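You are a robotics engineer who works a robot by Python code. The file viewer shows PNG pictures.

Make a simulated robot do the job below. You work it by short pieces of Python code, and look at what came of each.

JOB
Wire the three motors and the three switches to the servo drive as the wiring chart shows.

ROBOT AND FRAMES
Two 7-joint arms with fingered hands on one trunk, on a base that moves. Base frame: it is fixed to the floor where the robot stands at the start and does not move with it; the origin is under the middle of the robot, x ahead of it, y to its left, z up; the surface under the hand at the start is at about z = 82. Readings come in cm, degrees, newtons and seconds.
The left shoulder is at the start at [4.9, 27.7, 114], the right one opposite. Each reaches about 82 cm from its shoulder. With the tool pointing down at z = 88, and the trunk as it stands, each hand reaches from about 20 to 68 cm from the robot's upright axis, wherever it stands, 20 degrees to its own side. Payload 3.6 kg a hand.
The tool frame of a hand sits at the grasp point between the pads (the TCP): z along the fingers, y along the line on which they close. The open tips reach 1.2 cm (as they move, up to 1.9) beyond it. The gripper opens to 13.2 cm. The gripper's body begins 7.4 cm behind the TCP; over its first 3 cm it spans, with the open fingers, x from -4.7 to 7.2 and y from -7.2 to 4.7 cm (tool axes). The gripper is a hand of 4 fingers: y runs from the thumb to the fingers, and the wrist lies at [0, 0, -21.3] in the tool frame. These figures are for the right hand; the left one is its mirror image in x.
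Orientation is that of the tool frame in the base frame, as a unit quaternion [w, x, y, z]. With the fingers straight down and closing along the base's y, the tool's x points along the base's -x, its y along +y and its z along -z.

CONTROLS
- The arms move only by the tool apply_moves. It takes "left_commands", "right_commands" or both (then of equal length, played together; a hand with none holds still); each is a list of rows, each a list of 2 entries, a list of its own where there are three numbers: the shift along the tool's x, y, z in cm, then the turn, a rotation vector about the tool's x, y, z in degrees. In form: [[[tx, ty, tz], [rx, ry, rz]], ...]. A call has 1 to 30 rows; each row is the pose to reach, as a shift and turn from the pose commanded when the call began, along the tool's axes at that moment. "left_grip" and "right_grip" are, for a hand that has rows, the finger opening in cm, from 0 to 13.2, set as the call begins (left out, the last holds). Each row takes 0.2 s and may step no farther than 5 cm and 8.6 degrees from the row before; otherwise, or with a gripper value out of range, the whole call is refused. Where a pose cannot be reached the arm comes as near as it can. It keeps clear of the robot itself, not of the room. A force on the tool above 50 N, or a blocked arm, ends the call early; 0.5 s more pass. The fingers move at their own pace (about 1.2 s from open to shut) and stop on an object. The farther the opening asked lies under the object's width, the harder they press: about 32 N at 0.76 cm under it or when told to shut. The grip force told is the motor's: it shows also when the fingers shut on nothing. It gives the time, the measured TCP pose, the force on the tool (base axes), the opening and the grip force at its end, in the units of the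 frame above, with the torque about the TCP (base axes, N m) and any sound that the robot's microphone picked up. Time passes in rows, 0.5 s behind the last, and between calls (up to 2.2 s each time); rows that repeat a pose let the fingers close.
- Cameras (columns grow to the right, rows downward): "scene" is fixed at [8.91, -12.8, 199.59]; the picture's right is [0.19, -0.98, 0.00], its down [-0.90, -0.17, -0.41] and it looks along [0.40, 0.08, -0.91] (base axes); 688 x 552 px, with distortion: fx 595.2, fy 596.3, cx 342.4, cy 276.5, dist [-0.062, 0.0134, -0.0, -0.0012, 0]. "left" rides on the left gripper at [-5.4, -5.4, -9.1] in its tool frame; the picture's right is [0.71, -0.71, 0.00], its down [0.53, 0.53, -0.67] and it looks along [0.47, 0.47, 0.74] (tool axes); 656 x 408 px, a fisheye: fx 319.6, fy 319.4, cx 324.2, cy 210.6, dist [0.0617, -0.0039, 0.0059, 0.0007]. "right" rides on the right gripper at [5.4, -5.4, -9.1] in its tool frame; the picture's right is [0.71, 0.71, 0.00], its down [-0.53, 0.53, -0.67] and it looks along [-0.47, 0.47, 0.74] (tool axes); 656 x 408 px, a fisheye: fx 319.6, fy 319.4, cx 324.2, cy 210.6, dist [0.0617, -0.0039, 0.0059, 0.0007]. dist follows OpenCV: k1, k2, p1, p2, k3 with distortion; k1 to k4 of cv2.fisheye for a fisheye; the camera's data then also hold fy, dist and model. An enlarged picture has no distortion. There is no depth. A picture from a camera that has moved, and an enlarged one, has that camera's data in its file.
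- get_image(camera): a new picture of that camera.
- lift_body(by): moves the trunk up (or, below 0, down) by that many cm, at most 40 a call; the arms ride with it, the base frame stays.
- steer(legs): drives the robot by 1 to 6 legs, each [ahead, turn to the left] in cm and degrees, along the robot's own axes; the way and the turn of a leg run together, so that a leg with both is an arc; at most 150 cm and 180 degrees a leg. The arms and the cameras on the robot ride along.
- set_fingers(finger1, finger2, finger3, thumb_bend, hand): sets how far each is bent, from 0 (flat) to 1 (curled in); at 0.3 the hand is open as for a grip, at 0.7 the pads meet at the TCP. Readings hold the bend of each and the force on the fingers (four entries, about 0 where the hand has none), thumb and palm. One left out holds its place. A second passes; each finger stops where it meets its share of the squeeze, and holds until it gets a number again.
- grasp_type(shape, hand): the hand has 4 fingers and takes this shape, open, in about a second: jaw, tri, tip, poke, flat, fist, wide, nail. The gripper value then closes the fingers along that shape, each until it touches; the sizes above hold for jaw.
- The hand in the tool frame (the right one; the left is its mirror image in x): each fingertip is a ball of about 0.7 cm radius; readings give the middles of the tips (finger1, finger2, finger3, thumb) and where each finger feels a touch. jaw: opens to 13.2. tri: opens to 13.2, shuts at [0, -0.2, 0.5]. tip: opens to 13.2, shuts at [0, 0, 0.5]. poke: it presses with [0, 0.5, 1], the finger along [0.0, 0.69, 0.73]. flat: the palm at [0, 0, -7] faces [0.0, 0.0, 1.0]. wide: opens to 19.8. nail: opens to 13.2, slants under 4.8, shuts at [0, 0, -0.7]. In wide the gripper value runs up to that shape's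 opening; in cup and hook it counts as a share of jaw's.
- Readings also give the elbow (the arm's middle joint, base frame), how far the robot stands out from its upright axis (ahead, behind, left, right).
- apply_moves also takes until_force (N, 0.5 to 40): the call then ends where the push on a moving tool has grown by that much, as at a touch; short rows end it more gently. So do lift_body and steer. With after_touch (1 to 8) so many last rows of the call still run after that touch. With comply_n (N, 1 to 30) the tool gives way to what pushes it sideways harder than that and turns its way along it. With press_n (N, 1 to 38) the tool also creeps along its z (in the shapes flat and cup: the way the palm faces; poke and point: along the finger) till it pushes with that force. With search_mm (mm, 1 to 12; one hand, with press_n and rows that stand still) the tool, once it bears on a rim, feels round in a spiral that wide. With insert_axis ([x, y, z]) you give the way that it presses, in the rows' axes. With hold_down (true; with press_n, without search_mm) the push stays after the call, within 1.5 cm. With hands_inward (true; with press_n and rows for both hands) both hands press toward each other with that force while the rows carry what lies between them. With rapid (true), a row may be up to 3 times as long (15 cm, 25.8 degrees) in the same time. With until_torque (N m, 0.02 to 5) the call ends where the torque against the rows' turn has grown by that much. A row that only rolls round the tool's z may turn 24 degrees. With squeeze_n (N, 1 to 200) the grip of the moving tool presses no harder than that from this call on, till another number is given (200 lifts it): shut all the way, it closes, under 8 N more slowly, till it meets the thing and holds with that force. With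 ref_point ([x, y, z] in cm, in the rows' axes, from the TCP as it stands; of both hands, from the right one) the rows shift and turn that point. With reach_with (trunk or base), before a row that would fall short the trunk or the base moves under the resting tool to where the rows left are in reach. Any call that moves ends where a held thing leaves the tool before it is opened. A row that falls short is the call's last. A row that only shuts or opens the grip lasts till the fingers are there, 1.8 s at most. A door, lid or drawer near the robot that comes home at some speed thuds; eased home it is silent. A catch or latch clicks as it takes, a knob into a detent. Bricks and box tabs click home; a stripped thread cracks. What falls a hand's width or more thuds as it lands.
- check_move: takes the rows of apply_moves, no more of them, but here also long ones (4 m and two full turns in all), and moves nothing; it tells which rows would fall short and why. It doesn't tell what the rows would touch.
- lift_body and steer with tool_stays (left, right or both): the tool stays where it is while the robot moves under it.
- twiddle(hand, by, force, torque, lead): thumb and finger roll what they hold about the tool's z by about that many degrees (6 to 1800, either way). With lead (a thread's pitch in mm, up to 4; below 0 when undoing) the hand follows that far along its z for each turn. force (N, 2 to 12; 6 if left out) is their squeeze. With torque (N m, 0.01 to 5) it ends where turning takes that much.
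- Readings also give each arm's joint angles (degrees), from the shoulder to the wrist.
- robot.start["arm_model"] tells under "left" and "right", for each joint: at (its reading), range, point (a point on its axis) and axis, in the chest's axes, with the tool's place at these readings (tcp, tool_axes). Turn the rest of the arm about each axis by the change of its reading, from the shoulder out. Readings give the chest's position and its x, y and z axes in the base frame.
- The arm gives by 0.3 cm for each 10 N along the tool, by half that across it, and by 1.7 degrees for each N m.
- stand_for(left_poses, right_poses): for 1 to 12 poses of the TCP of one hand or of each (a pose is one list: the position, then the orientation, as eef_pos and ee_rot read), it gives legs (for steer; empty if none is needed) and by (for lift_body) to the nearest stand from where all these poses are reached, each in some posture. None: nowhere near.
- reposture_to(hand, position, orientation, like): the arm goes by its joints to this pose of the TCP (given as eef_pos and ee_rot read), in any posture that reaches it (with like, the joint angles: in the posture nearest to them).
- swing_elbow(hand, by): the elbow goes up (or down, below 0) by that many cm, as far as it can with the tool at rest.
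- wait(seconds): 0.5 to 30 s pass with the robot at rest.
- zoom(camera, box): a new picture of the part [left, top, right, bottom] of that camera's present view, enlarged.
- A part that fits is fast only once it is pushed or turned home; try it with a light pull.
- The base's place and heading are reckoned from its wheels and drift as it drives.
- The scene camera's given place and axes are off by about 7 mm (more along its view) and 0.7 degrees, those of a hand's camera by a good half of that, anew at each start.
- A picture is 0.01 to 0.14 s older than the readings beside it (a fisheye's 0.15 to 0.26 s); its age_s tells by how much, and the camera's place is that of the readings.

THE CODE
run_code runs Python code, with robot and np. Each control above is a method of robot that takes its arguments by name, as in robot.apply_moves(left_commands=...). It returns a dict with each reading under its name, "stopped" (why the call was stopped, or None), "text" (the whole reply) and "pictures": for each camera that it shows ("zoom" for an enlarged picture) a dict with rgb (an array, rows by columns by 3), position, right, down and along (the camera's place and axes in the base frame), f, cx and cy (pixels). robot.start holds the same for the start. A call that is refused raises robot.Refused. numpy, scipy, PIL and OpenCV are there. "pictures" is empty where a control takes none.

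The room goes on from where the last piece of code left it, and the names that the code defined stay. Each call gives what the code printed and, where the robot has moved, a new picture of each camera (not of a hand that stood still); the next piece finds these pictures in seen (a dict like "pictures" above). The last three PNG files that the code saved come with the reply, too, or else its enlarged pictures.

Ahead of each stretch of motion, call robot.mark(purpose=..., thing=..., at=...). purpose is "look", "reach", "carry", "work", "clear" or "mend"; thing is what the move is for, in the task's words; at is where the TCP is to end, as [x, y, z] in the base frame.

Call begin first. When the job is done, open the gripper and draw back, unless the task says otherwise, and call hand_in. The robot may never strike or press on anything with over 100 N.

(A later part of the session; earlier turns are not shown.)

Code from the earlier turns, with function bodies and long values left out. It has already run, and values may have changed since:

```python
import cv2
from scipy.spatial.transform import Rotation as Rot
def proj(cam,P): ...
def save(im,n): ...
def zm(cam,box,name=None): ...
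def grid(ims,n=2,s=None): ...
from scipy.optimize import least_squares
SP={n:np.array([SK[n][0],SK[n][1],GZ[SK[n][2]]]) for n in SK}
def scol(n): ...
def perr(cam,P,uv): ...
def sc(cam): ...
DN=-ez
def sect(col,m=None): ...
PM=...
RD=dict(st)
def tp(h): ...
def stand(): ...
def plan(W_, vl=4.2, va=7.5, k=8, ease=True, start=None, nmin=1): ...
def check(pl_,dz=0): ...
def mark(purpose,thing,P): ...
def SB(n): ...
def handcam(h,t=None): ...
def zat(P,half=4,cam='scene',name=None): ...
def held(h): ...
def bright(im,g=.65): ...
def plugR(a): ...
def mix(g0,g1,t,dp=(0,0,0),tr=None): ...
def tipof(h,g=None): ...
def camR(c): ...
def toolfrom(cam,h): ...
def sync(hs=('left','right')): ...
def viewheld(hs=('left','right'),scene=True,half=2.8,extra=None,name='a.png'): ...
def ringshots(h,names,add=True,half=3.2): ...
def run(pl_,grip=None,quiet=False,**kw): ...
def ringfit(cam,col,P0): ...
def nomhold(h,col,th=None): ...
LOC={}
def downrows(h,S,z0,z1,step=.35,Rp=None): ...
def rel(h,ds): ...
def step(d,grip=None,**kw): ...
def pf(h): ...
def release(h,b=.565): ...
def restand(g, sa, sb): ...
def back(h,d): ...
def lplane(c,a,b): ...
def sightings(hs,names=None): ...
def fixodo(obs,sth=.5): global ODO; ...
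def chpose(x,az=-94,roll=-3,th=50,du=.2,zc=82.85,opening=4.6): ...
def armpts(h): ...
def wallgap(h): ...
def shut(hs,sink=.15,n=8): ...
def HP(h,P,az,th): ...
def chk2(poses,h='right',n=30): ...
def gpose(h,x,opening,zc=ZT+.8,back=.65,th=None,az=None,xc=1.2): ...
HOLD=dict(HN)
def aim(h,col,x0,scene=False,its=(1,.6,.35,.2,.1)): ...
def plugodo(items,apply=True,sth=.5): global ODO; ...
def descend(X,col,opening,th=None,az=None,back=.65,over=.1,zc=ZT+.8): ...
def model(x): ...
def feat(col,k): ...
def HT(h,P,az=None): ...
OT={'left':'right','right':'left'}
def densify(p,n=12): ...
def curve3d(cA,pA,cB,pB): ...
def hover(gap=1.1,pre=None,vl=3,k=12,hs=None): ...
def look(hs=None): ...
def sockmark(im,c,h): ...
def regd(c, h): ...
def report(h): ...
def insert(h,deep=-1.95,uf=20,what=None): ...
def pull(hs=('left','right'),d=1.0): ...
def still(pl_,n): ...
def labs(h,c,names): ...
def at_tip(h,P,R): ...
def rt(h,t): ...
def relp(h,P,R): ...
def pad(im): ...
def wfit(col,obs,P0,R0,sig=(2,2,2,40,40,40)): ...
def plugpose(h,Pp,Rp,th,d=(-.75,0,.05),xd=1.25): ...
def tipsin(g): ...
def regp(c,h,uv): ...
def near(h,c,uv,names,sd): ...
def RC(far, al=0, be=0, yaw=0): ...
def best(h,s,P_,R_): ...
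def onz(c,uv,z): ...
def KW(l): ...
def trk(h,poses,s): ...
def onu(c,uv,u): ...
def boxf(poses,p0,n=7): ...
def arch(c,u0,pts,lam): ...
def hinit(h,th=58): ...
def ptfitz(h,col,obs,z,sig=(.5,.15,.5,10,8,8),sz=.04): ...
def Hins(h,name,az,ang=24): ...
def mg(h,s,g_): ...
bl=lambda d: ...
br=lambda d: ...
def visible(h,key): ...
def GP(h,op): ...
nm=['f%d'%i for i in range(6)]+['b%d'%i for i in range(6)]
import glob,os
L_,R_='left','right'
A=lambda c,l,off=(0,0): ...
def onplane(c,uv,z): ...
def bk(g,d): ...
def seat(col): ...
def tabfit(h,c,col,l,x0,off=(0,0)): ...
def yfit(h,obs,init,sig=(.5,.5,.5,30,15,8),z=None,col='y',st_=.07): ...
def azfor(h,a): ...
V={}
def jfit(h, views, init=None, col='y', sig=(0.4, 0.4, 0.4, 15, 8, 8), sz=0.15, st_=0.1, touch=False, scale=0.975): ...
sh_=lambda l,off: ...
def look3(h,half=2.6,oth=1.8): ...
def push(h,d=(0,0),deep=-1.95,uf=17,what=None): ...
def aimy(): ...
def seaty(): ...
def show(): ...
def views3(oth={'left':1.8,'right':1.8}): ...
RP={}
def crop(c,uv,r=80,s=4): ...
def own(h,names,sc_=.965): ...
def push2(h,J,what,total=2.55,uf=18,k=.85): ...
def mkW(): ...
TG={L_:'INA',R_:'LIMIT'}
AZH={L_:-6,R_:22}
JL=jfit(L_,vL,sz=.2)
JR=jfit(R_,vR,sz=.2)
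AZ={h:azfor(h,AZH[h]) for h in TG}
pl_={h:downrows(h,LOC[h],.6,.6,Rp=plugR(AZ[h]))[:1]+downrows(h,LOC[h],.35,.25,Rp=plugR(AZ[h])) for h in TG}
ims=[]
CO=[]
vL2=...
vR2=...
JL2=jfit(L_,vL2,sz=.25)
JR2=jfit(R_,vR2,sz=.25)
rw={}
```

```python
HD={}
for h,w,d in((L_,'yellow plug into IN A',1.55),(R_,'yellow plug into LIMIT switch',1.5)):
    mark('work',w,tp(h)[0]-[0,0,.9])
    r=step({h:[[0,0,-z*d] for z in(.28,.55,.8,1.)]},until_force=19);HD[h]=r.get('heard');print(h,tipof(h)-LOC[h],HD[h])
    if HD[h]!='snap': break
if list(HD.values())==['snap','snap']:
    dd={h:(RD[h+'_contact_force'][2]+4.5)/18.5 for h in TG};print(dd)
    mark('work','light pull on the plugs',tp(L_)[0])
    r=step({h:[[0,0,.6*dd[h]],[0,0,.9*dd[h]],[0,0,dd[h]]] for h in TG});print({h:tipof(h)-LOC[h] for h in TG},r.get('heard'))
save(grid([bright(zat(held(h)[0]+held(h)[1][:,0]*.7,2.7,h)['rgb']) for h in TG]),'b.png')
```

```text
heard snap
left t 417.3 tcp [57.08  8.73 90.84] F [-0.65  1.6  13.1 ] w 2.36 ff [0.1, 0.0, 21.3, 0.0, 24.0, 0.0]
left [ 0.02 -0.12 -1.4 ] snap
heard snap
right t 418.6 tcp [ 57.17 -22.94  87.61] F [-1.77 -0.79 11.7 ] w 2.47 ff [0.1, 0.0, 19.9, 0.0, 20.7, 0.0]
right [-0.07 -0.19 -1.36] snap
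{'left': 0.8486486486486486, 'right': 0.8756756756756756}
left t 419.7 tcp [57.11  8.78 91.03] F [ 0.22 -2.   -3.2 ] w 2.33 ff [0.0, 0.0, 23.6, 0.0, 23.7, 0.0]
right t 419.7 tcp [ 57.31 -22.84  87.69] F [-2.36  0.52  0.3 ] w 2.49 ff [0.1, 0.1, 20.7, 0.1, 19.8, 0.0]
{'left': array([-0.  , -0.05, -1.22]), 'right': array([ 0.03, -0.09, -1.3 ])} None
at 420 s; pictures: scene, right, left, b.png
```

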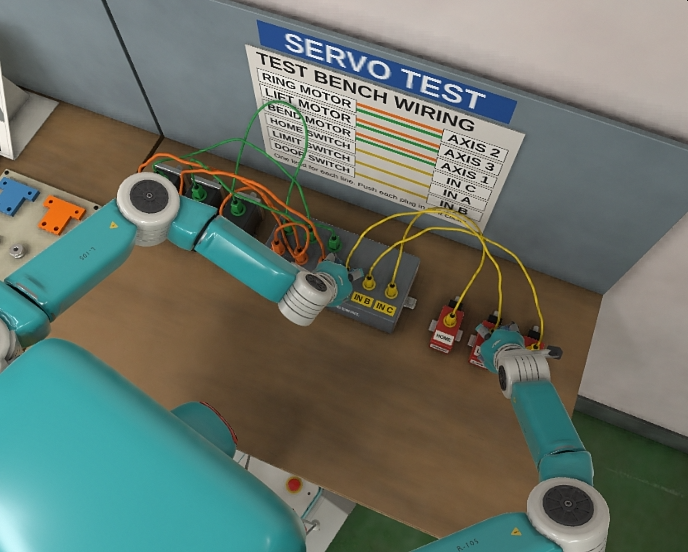

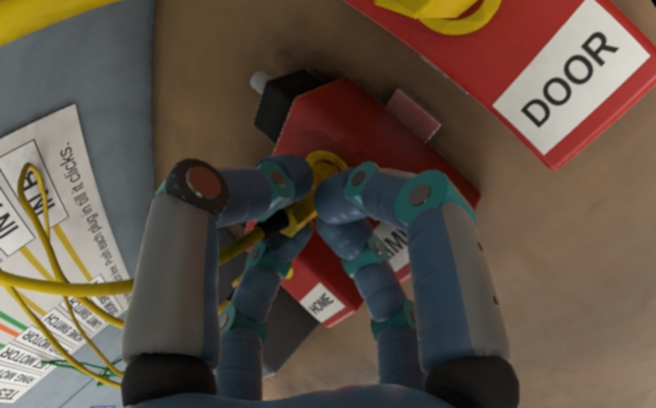

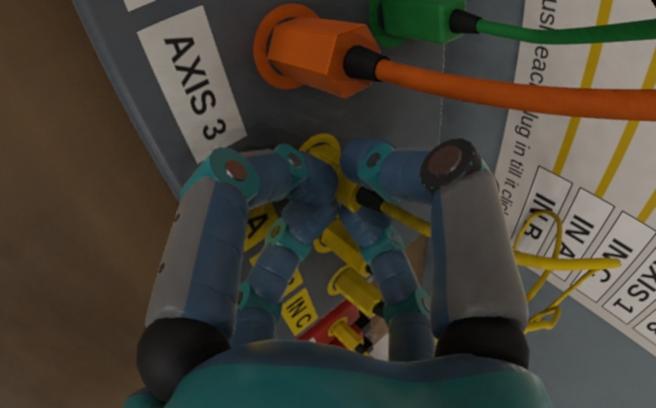

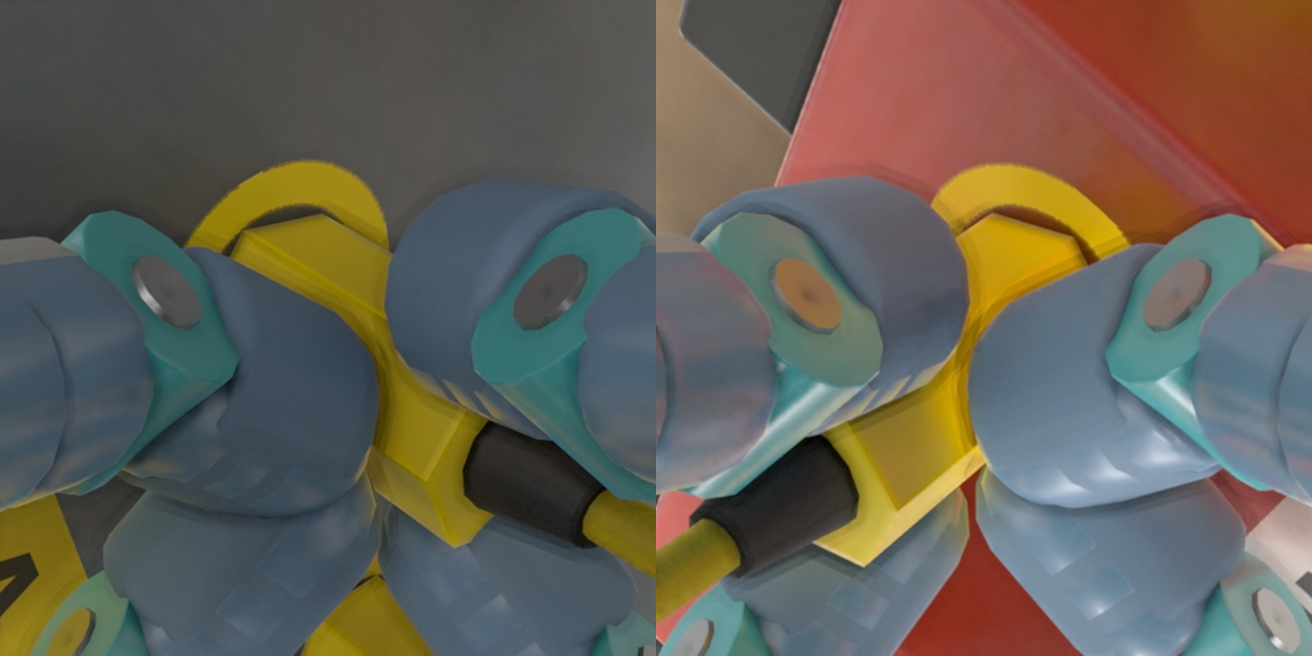

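```python
r=step({R_:[[0,0,.2],[0,0,.3]]});print(tipof(R_)-LOC[R_],r.get('heard'))
for h,cands in((L_,[(40,14,100),(42,20,101),(38,8,100),(40,28,100)]),(R_,[(40,-27,99),(38,-30,100),(42,-26,98)])):
    for P in cands: print(h,P,trk(h,[(np.array(P,float),tp(h)[1])],stand()))
```

```text
right t 420.6 tcp [ 57.26 -22.93  87.78] F [-1.68 -0.77 -8.  ] w 2.49 ff [0.1, 0.0, 20.4, 0.0, 20.6, 0.1]
[-0.02 -0.18 -1.21] None
left (40, 14, 100) [14]
left (42, 20, 101) [7]
left (38, 8, 100) [5]
left (40, 28, 100) [-1]
right (40, -27, 99) [22]
right (38, -30, 100) [23]
right (42, -26, 98) [25]
at 421 s; pictures: scene
```

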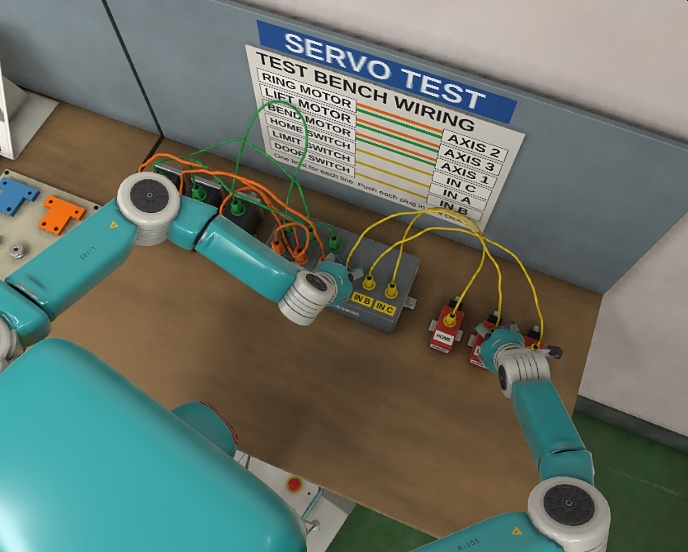

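```python
def upright(R,f):
    z=R[:,2];ax=np.cross(z,DN);return Rot.from_rotvec(ax/np.linalg.norm(ax)*np.arccos(z@DN)*f).as_matrix()@R
EN={L_:(np.array([38,15,100.]),upright(tp(L_)[1],.45)),R_:(np.array([38,-28,99.]),upright(tp(R_)[1],.2))}
pl_=plan({h:[bk(tp(h),7),EN[h]] for h in EN});c=check(pl_);print(c,{h:trk(h,pl_[h],stand()) for h in EN})
if c.startswith('every'):
    mark('clear','yellow lead in IN A and LIMIT; hands clear',EN[L_][0])
    release(R_);release(L_)
    if all(max(RD[h+'_finger forces'])<4 for h in EN):
        r=run(plan({h:[bk(tp(h),4),(bk(tp(h),7)[0]+[-3,0,0],tp(h)[1])] for h in EN},ease=False))
        r=run(plan({h:[EN[h]] for h in EN}),grip={L_:9.,R_:9.})
```

```text
every row is in reach {'left': [24, 24, 24, 21, 18, 15, 13, 12], 'right': [59, 53, 46, 39, 33, 27, 24, 22]}
right released t 421.9 None [0.73, 0.73, 0.56, 0.56] [0.0, 0.0, 0.0, 0.0, 0.1, 0.0] [-4.3  -0.92 -1.5 ] None
left released t 423.2 None [0.73, 0.74, 0.56, 0.56] [0.0, 0.0, 0.0, 0.0, 0.0, 0.1] [-0.31 -0.47  0.2 ] None
left t 424.2 tcp [49.59  9.24 96.65] F [-0.11 -0.43  0.  ] w 1.64 ff [0.1, 0.0, 0.0, 0.0, 0.0, 0.0] q [84, 21, -88, 106, -137, 90, 153] err [-0.11 -0.12  0.22] [-0.11 -0.09 -0.06]
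right t 424.2 tcp [ 50.5  -24.34  93.94] F [-0.44  0.62 -0.6 ] w 1.66 ff [0.1, 0.0, 0.1, 0.0, 0.0, 0.0] q [83, 72, -109, 101, -101, 20, 62] err [-0.02  0.02  0.  ] [-0.03  0.12 -0.21]
left t 425.9 tcp [38.11 14.97 99.73] F [0.43 0.4  0.2 ] w 8.94 ff [0.1, 0.0, 0.0, 0.0, 0.0, 0.0] q [82, 27, -79, 126, -117, 98, 161] err [ 0.11 -0.03 -0.27] [0.16 0.   0.04]
right t 425.9 tcp [ 38.02 -28.18  99.  ] F [-0.8   0.85  0.  ] w 8.89 ff [0.1, 0.0, 0.0, 0.0, 0.0, 0.0] q [90, 95, -113, 122, -94, 31, 51] err [ 0.02 -0.18  0.  ] [-0.02  0.39 -0.04]
at 426 s; pictures: scene, right, left
```

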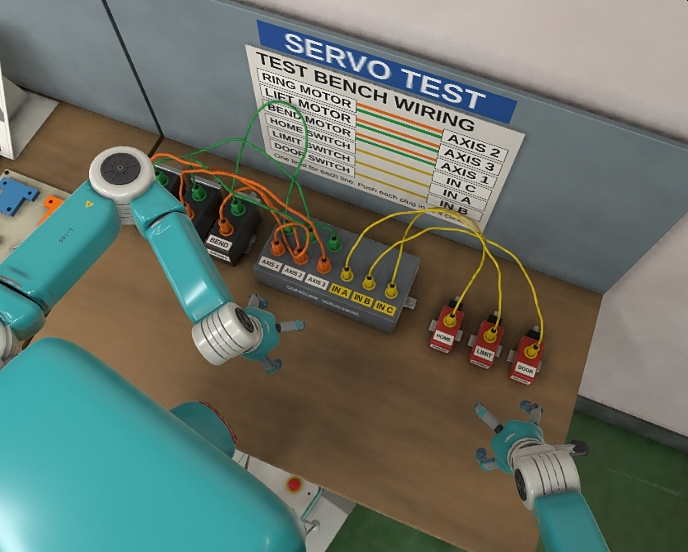

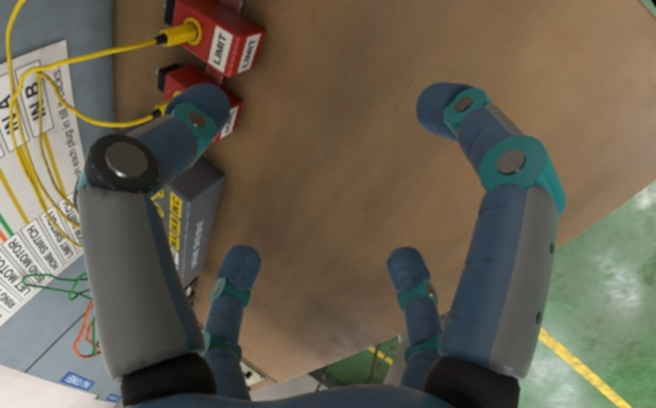

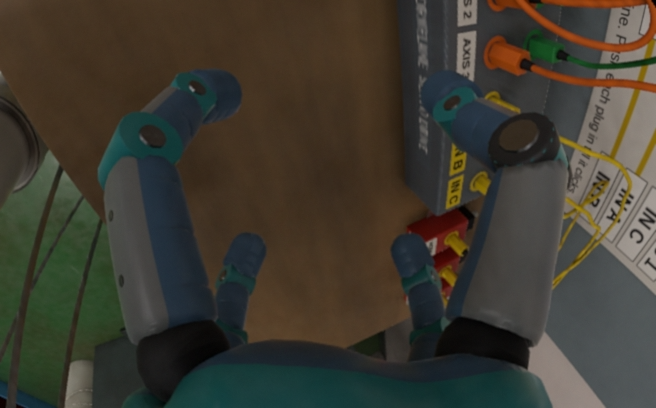

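```python
c=zm('scene',[235,15,535,245]);c2=zm('scene',[130,90,400,320]);c3=zm('scene',[320,195,565,395])
save(grid([pad(bright(x['rgb'])[:,16:]) for x in(c,c2,c3)],3),'a.png')
ims=[]
for n in SP:
    col=scol(n);P=SB(n)+[0,0,PM[col]['L']/2];cc=zat(P,2);im=bright(cc['rgb']).copy()
    u=proj(cc,P+[0,0,PM[col]['L']/2+PM[col]['rl']])[0];cv2.drawMarker(im,tuple(u.round().astype(int).tolist()),(0,255,255),cv2.MARKER_CROSS,14,1)
    u=proj(cc,P+[0,0,PM[col]['L']/2])[0];cv2.circle(im,tuple(u.round().astype(int).tolist()),22,(255,0,255),1)
    im=np.ascontiguousarray(im[124:424,194:494]);cv2.putText(im,n,(4,18),0,.6,(255,255,255),2);ims.append(im)
save(np.vstack([np.hstack(ims[i:i+6]) for i in(0,6,12)]),'b.png')
```

```text
at 426 s; pictures: a.png, b.png
```

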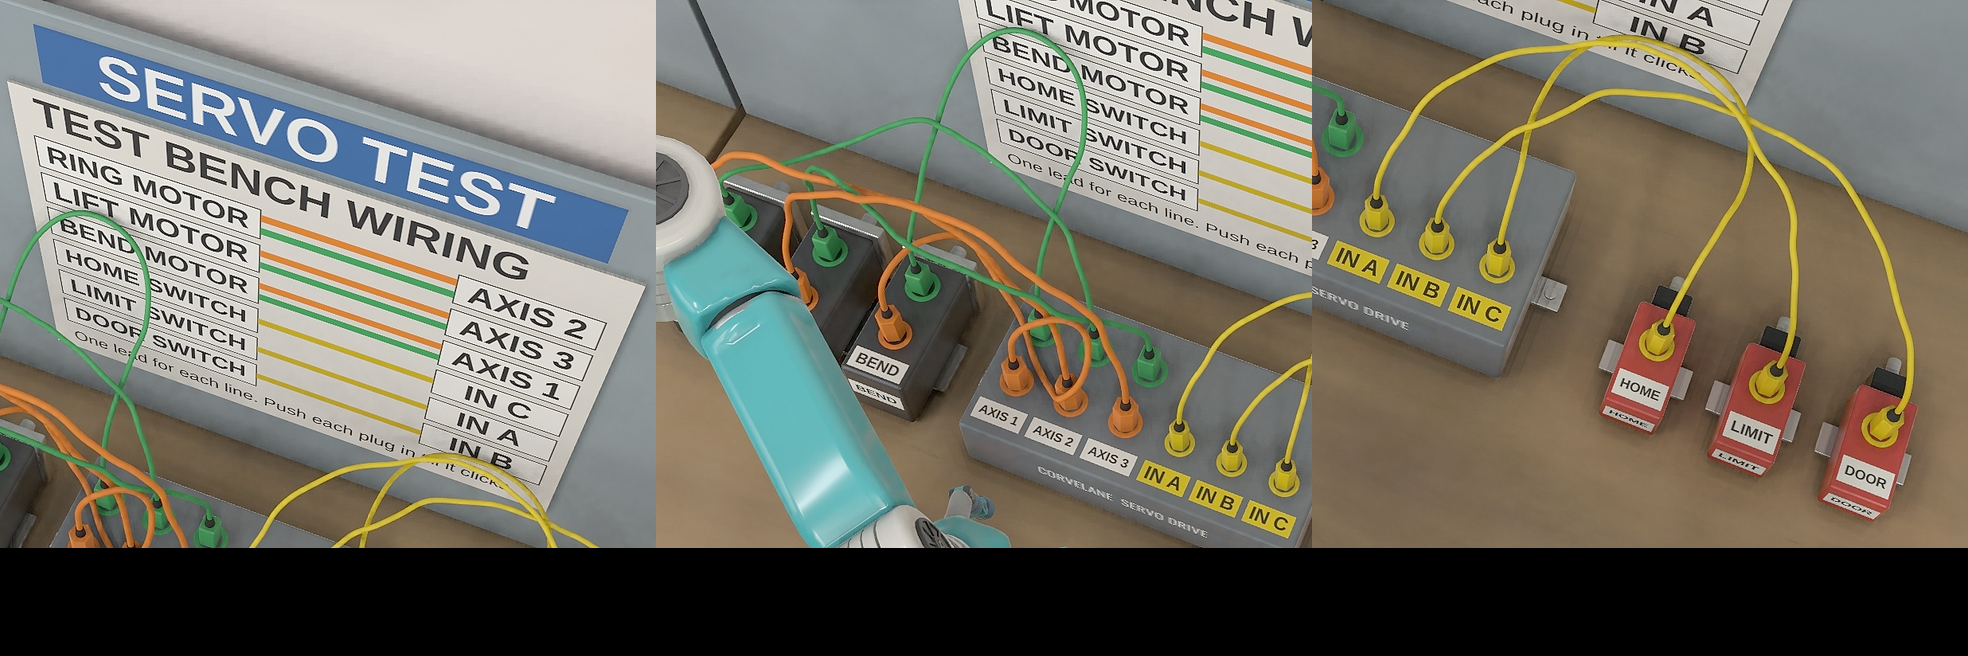

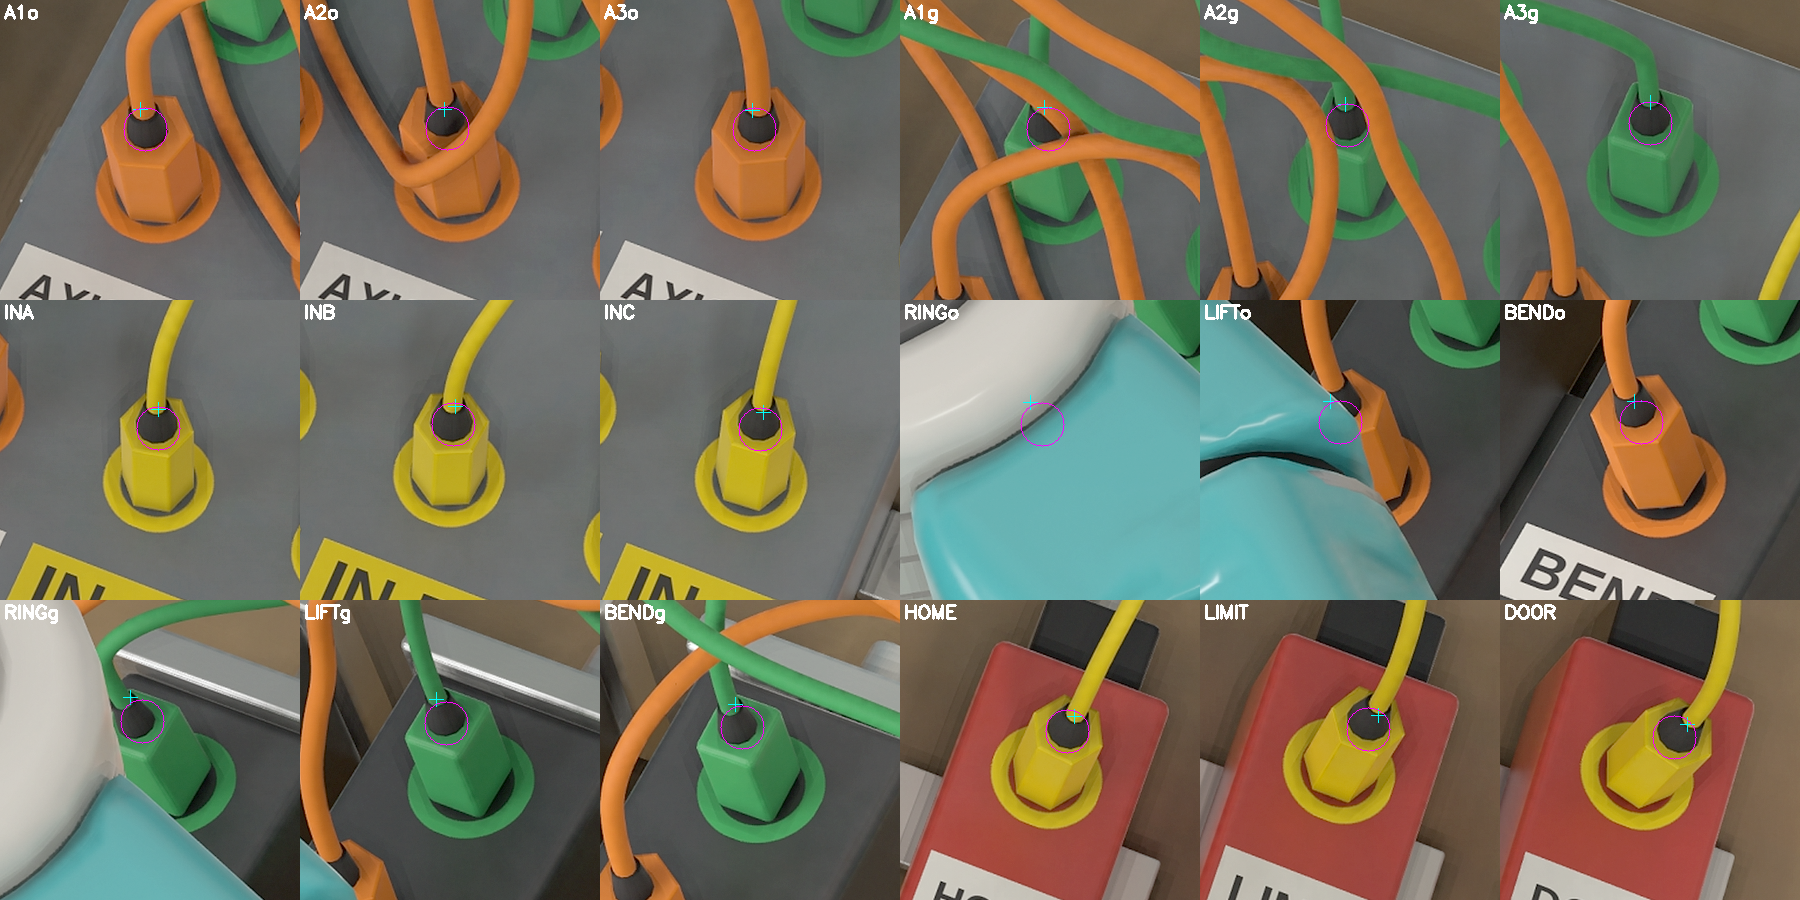

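```python
ims=[];CB={}
for n in('BENDo','A1o','A3o'):
    c=zat(SB(n)+[0,0,1.5],2);CB[n]=c;im,o_=crop(c,(344,280),r=110,s=3);ims.append(im);f=ringfit(c,'o',SB(n));print(n,o_,f,SB(n))
save(grid(ims,3),'a.png')
ims=[]
for h in(R_,L_):
    b=handcam(h);print(h,proj(b,SB('BENDo'))[0],(SB('BENDo')-b['position'])@b['along'])
    c=zat(SB('BENDo')+[0,0,1.5],6,h);im=bright(c['rgb']).copy();cv2.circle(im,tuple(proj(c,SB('BENDo'))[0].round().astype(int).tolist()),8,(255,0,255),1);ims.append(im)
save(grid(ims),'b.png')
```

```text
BENDo (234, 170, 3) (array([58.02, 35.98, 89.04]), np.float64(1.5048578948033298), 68) [58.05 36.   89.04]
A1o (234, 170, 3) (array([58.11, 24.04, 88.96]), np.float64(1.4894333209248867), 70) [58.11 24.06 88.96]
A3o (234, 170, 3) (array([58.15, 13.66, 88.96]), np.float64(1.4878951590191105), 68) [58.12 13.66 88.96]
right [162.35 289.49] 65.93807241949612
left [ 490.84 -236.63] 8.088261523370434
at 426 s; pictures: a.png, b.png
```

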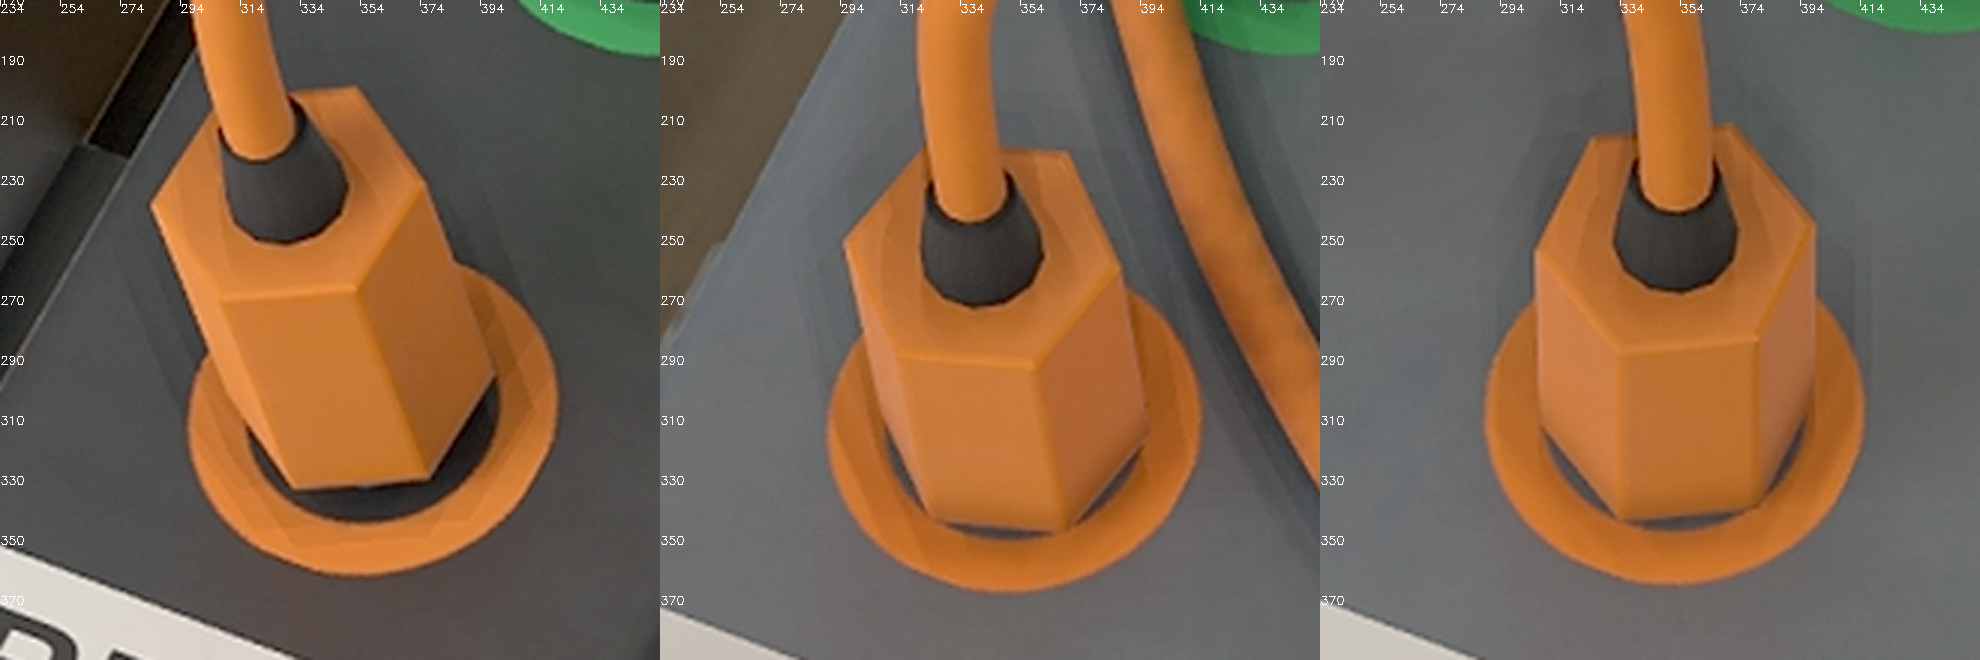

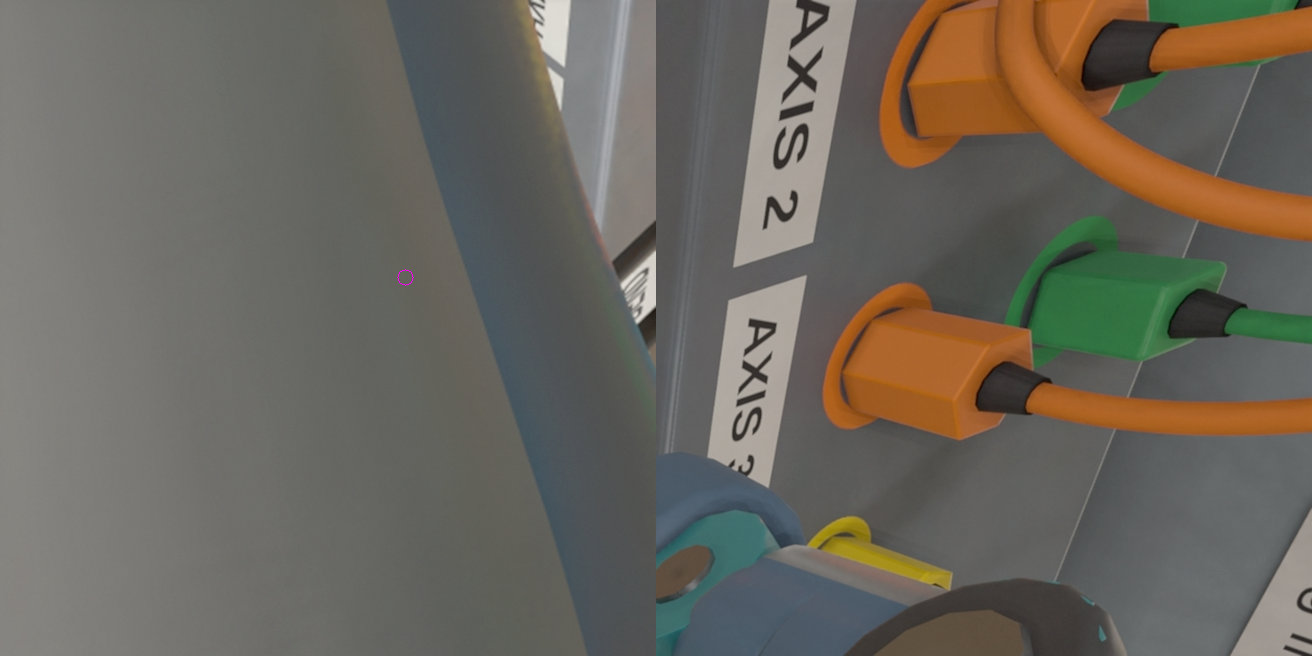

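```python
def seatfit(c,col,S,pts,a0):
    def pose_(x):
        Rm=Rot.from_rotvec(np.radians([x[3],x[4],0])).as_matrix()@plugR(x[5]);return S+x[:3]-Rm[:,0]*PM[col]['L']/2*x[6],Rm
    names=['f%d'%i for i in range(6)]+['b%d'%i for i in range(6)];best_=None
    for a in np.arange(0,60,10):
        x=np.array([0,0,0,0,0,a,1.])
        for it in range(3):
            P,Rm=pose_(x);lab=[min([n for n in names if n[0]==t],key=lambda n:np.linalg.norm(proj(c,P+Rm@feat(col,n)*x[6])[0]-uv)) for t,uv in pts]
            def f(x):
                P,Rm=pose_(x);return np.r_[np.concatenate([perr(c,P+Rm@feat(col,n)*x[6],np.array(uv,float))/.025 for n,(t,uv) in zip(lab,pts)]),x[:2]/.04,x[2]/1,x[3:5]/15,(x[6]-1)/.02]
            s=least_squares(f,x);x=s.x
        if best_ is None or s.cost<best_.cost: best_=s
    s=best_;print(s.x,'sd',np.sqrt(np.diag(np.linalg.inv(s.jac.T@s.jac)))[2:5],'cost',round(s.cost,1));return s.x
cv=lambda l,off:[(t,np.array([(u[0]-off)/3+234,u[1]/3+170])) for t,u in l]
seatfit(CB['BENDo'],'o',np.array([58.02,35.98,89.04]),cv([('f',(295,489)),('f',(428,479)),('f',(495,372)),('b',(152,206)),('b',(220,302)),('b',(356,290)),('b',(426,184)),('b',(357,87))],0),0)
seatfit(CB['A1o'],'o',np.array([58.11,24.04,88.96]),cv([('f',(932,520)),('f',(1064,532)),('f',(1145,438)),('b',(845,243)),('b',(899,355)),('b',(1036,365)),('b',(1119,266)),('b',(1066,152))],660),0)
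seatfit(CB['A3o'],'o',np.array([58.15,13.66,88.96]),cv([('f',(1620,520)),('f',(1754,508)),('f',(1543,420)),('b',(1536,252)),('b',(1619,352)),('b',(1757,338)),('b',(1815,224)),('b',(1731,125)),('b',(1594,139))],1320),0)
print(os.getcwd(),len(os.listdir('.')),sorted(os.listdir('.'))[:30])
```

```text
[ 0.   -0.    0.47 -1.51  0.87 27.75  1.  ] sd [0.07 0.47 0.46] cost 0.4
[-0.01  0.01 -0.    1.07  0.32 18.07  0.99] sd [0.08 0.42 0.46] cost 1.8
[ 0.01 -0.02  0.02  0.92  1.83 29.69  0.98] sd [0.09 0.38 0.48] cost 1.5
/workdir/runs/start0 16 ['.link', '.mark', '.new', '.shown', 'L.png', 'R.png', 'a.png', 'b.png', 'c.png', 'l.png', 'now.json', 'pics', 'printed.txt', 'r.png', 'top.png', 'top2.png']
at 426 s; pictures: none, as the robot has not moved
```

```python
fs=sorted(os.listdir('pics'));print(len(fs),fs[:6],fs[-12:])
import collections
print(collections.Counter(f.split('_',1)[-1] for f in fs))
```

```text
2752 ['000_left.json', '000_left.png', '000_right.json', '000_right.png', '000_scene.json', '000_scene.png'] ['996_right.json', '996_right.png', '996_scene.json', '996_scene.png', '998_right.json', '998_right.png', '999_left.json', '999_left.png', '999_right.json', '999_right.png', '999_scene.json', '999_scene.png']
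Counter({'zoom.json': 650, 'zoom.png': 650, 'right.json': 304, 'right.png': 304, 'left.json': 261, 'left.png': 261, 'scene.json': 161, 'scene.png': 161})
at 426 s; pictures: none, as the robot has not moved
```

```python
import json
from PIL import Image
idx=sorted([(int(f.split('_')[0]),f) for f in fs if f.endswith('.json')])
j=json.load(open('pics/'+[f for i,f in idx if 'zoom' in f][-1]));print({k:(v if not isinstance(v,list) or len(v)<6 else '...') for k,v in j.items()})
def loadz(f):
    j=json.load(open('pics/'+f));c={k:(np.array(v) if isinstance(v,list) else v) for k,v in j.items()};c['rgb']=np.array(Image.open('pics/'+f.replace('.json','.png')).convert('RGB'));return c
hits=collections.defaultdict(list)
for i,f in idx:
    if 'zoom' not in f: continue
    j=json.load(open('pics/'+f))
    if abs(j['position'][2]-199.59)>.1: continue
    c={k:(np.array(v) if isinstance(v,list) else v) for k,v in j.items()};c['rgb']=np.zeros((548,688,3),np.uint8);c=sc(c)
    for n in('BENDo','LIFTo','RINGo'):
        uv=proj(c,SB(n))[0];s_=c['f']/np.linalg.norm(SB(n)-c['position'])
        if 20<uv[0]<668 and 60<uv[1]<530 and s_>8: hits[n].append((i,round(s_)))
for n in hits: print(n,hits[n])
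```

```text
{'position': [39.79, 14.46, 108.48], 'right': [0.8597, -0.3566, 0.3659], 'down': [-0.5107, -0.6159, 0.5998], 'along': [0.0114, -0.7025, -0.7116], 'f': 1000.9, 'cx': -410.2, 'cy': 938.3, 'age_s': 0.202}
BENDo [(3, 13), (17, 26), (43, 15), (290, 10), (437, 40), (450, 40), (512, 11), (757, 13), (783, 13), (864, 13), (875, 40), (882, 18), (910, 14), (1105, 8), (1303, 11), (1316, 40), (1319, 40), (1323, 40)]
LIFTo [(3, 12), (17, 26), (30, 26), (43, 15), (290, 10), (512, 11), (757, 13), (766, 38), (783, 12), (864, 12), (875, 39), (882, 17), (910, 14), (984, 38), (993, 38), (1303, 11), (1315, 38), (1318, 38)]
RINGo [(3, 12), (17, 25), (43, 14), (188, 37), (199, 37), (204, 37), (222, 37), (502, 37), (512, 11), (604, 37), (619, 37), (757, 12), (783, 12), (864, 12), (910, 13), (984, 37), (993, 37), (1303, 10), (1314, 37), (1315, 37), (1317, 37)]
at 426 s; pictures: none, as the robot has not moved
```

```python
def tile(c,n,lab,half=2.6,size=330):
    S=SB(n);uv=proj(c,S+[0,0,1.5])[0];s_=c['f']/np.linalg.norm(S-c['position']);k=size/(2*half*s_)
    M=np.array([[k,0,size/2-k*uv[0]],[0,k,size/2-k*uv[1]]]);im=cv2.warpAffine(bright(c['rgb']),M,(size,size),flags=cv2.INTER_CUBIC);t=np.linspace(0,2*np.pi,40);e=np.c_[np.cos(t),np.sin(t),0*t]
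    for P,cl in((S+1.47*e,(255,0,255)),(S+[0,0,3]+.5*e,(0,255,255))): cv2.polylines(im,[np.round((proj(c,P)*k+M[:,2])*16).astype(np.int32)],True,cl,1,cv2.LINE_AA,4)
    cv2.putText(im,'%s %s'%(n,lab),(4,16),0,.55,(255,255,255),2);return im
L2=[('BENDo',910),('BENDo',1316),('LIFTo',1315),('RINGo',222),('RINGo',512),('RINGo',604),('RINGo',757),('RINGo',864),('RINGo',910),('RINGo',984),('RINGo',993),('BENDo',1105)]
ims=[tile(sc(loadz('%03d_zoom.json'%i)),n,i) for n,i in L2]
save(np.vstack([np.hstack(ims[i:i+4]) for i in(0,4,8)]),'a.png')
print([(i,f) for i,f in idx if 860<i<1000 and 'zoom' not in f and 'left' in f])
```

```text
[(861, '861_left.json'), (868, '868_left.json'), (871, '871_left.json'), (881, '881_left.json'), (884, '884_left.json'), (886, '886_left.json'), (889, '889_left.json'), (898, '898_left.json'), (900, '900_left.json'), (902, '902_left.json'), (905, '905_left.json'), (908, '908_left.json'), (911, '911_left.json'), (913, '913_left.json'), (919, '919_left.json'), (926, '926_left.json'), (929, '929_left.json'), (933, '933_left.json'), (937, '937_left.json'), (941, '941_left.json'), (943, '943_left.json'), (947, '947_left.json'), (953, '953_left.json'), (958, '958_left.json'), (965, '965_left.json'), (970, '970_left.json'), (974, '974_left.json'), (976, '976_left.json'), (980, '980_left.json'), (990, '990_left.json'), (995, '995_left.json'), (996, '996_left.json'), (999, '999_left.json')]
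at 426 s; pictures: a.png
```

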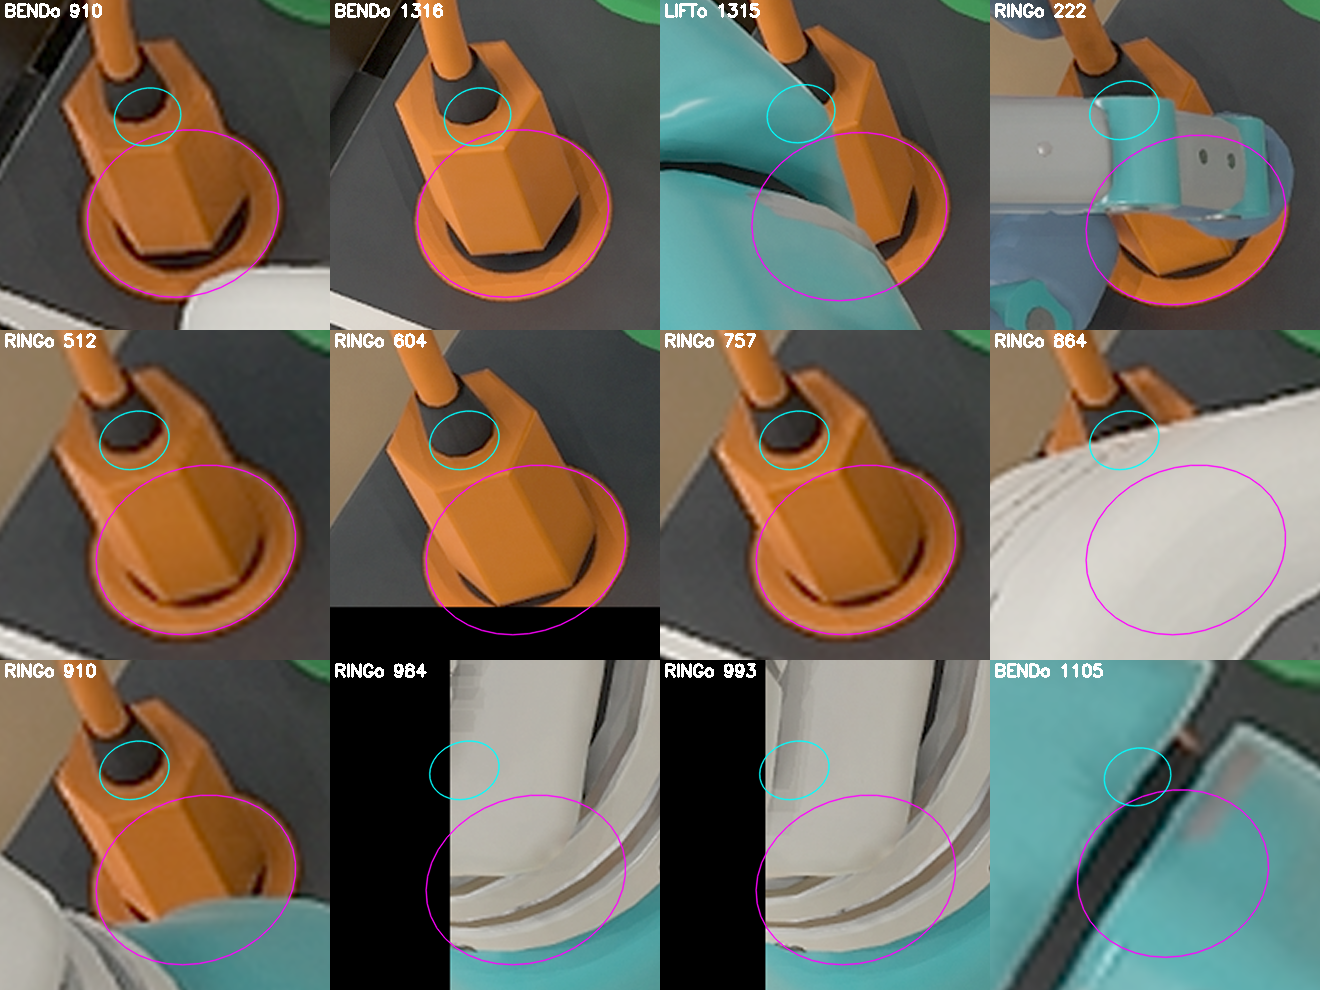

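```python
ls=[i for i,f in idx if 'left.json' in f and 975<i<1030];print(ls)
ims=[]
for i in ls[:18]:
    j=json.load(open('pics/%03d_left.json'%i));im=np.array(Image.open('pics/%03d_left.png'%i).convert('RGB'))
    t=cv2.resize(bright(im)[95:235,265:405],None,fx=2.3,fy=2.3,interpolation=cv2.INTER_CUBIC);cv2.putText(t,'%d z%.2f'%(i,j['position'][2]),(4,16),0,.55,(255,255,255),2);ims.append(t)
while len(ims)%6: ims.append(ims[0]*0)
save(np.vstack([np.hstack(ims[i:i+6]) for i in range(0,len(ims),6)]),'a.png')
```

```text
[976, 980, 990, 995, 996, 999, 1006, 1008, 1010, 1016, 1018, 1020, 1024, 1028]
at 426 s; pictures: a.png
```

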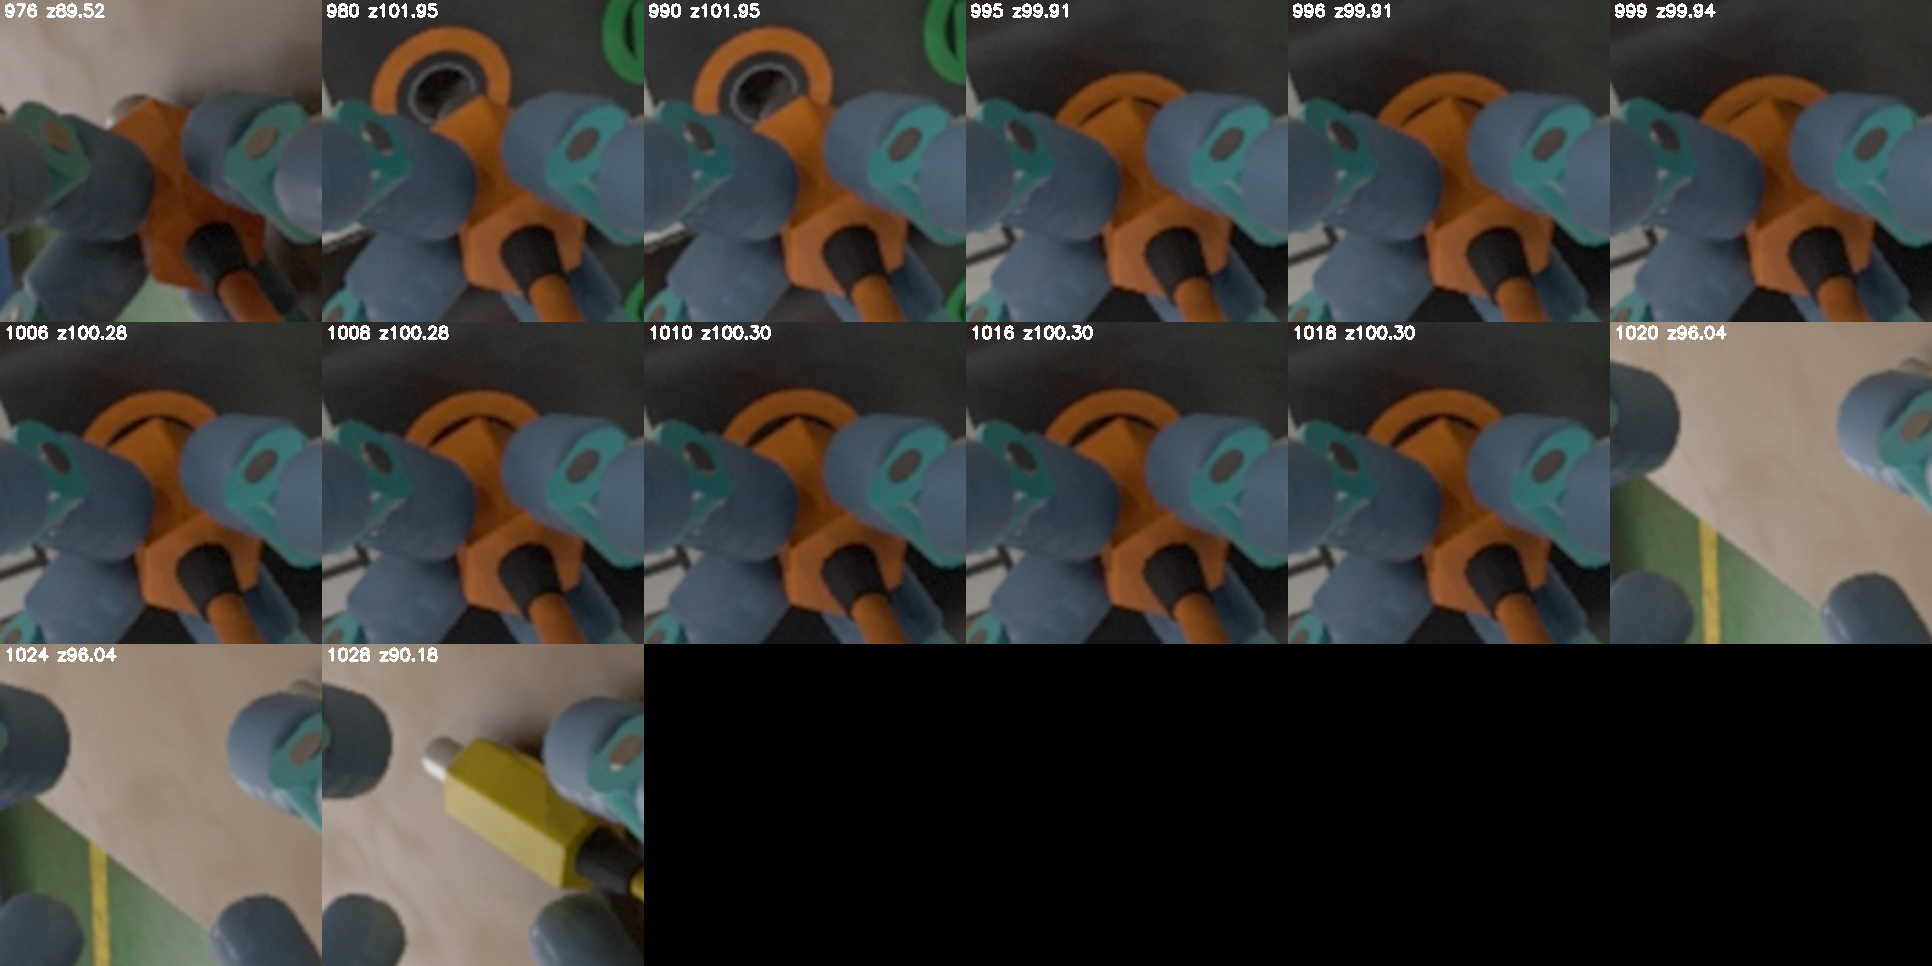

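```python
ims=[];CRP={}
for n in['A2o','A1g','A2g','A3g','RINGg','LIFTg','BENDg','LIFTo','RINGo']:
    c=sc(loadz('604_zoom.json')) if n=='RINGo' else zat(SB(n)+[0,0,1.5],2);CB[n]=c
    uv=proj(c,SB(n)+[0,0,1.3])[0];uv=np.clip(uv,100,[588,448]);im,o_=crop(c,uv,r=100,s=3);CRP[n]=o_;cv2.putText(im,n,(480,590),0,.8,(255,255,255),2);ims.append(im)
save(grid(ims,3),'a.png')
ims=[]
for n in['INA','INB','INC','HOME','LIMIT','DOOR']:
    c=zat(SB(n)+[0,0,1.5],2);CB[n]=c;uv=proj(c,SB(n)+[0,0,1.3])[0];im,o_=crop(c,uv,r=100,s=3);CRP[n]=o_;cv2.putText(im,n,(480,590),0,.8,(255,255,255),2);ims.append(im)
save(grid(ims,3),'b.png');print(CRP,PM['g'],sect('g'))
```

```text
{'A2o': (245, 184, 3), 'A1g': (247, 184, 3), 'A2g': (244, 180, 3), 'A3g': (245, 185, 3), 'RINGg': (253, 187, 3), 'LIFTg': (253, 180, 3), 'BENDg': (254, 183, 3), 'LIFTo': (250, 181, 3), 'RINGo': (146, 348, 3), 'INA': (251, 182, 3), 'INB': (244, 177, 3), 'INC': (248, 182, 3), 'HOME': (248, 181, 3), 'LIMIT': (245, 176, 3), 'DOOR': (246, 183, 3)} {'L': 2.85, 'w': 0.86, 't': 0.86, 'pl': 1.27, 'pw': 0.58, 'pt': 0.38, 'rl': 1.05} [[ 0.86  0.68]
 [ 0.68  0.86]
 [-0.68  0.86]
 [-0.86  0.68]
 [-0.86 -0.68]
 [-0.68 -0.86]
 [ 0.68 -0.86]
 [ 0.86 -0.68]]
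at 426 s; pictures: a.png, b.png
```

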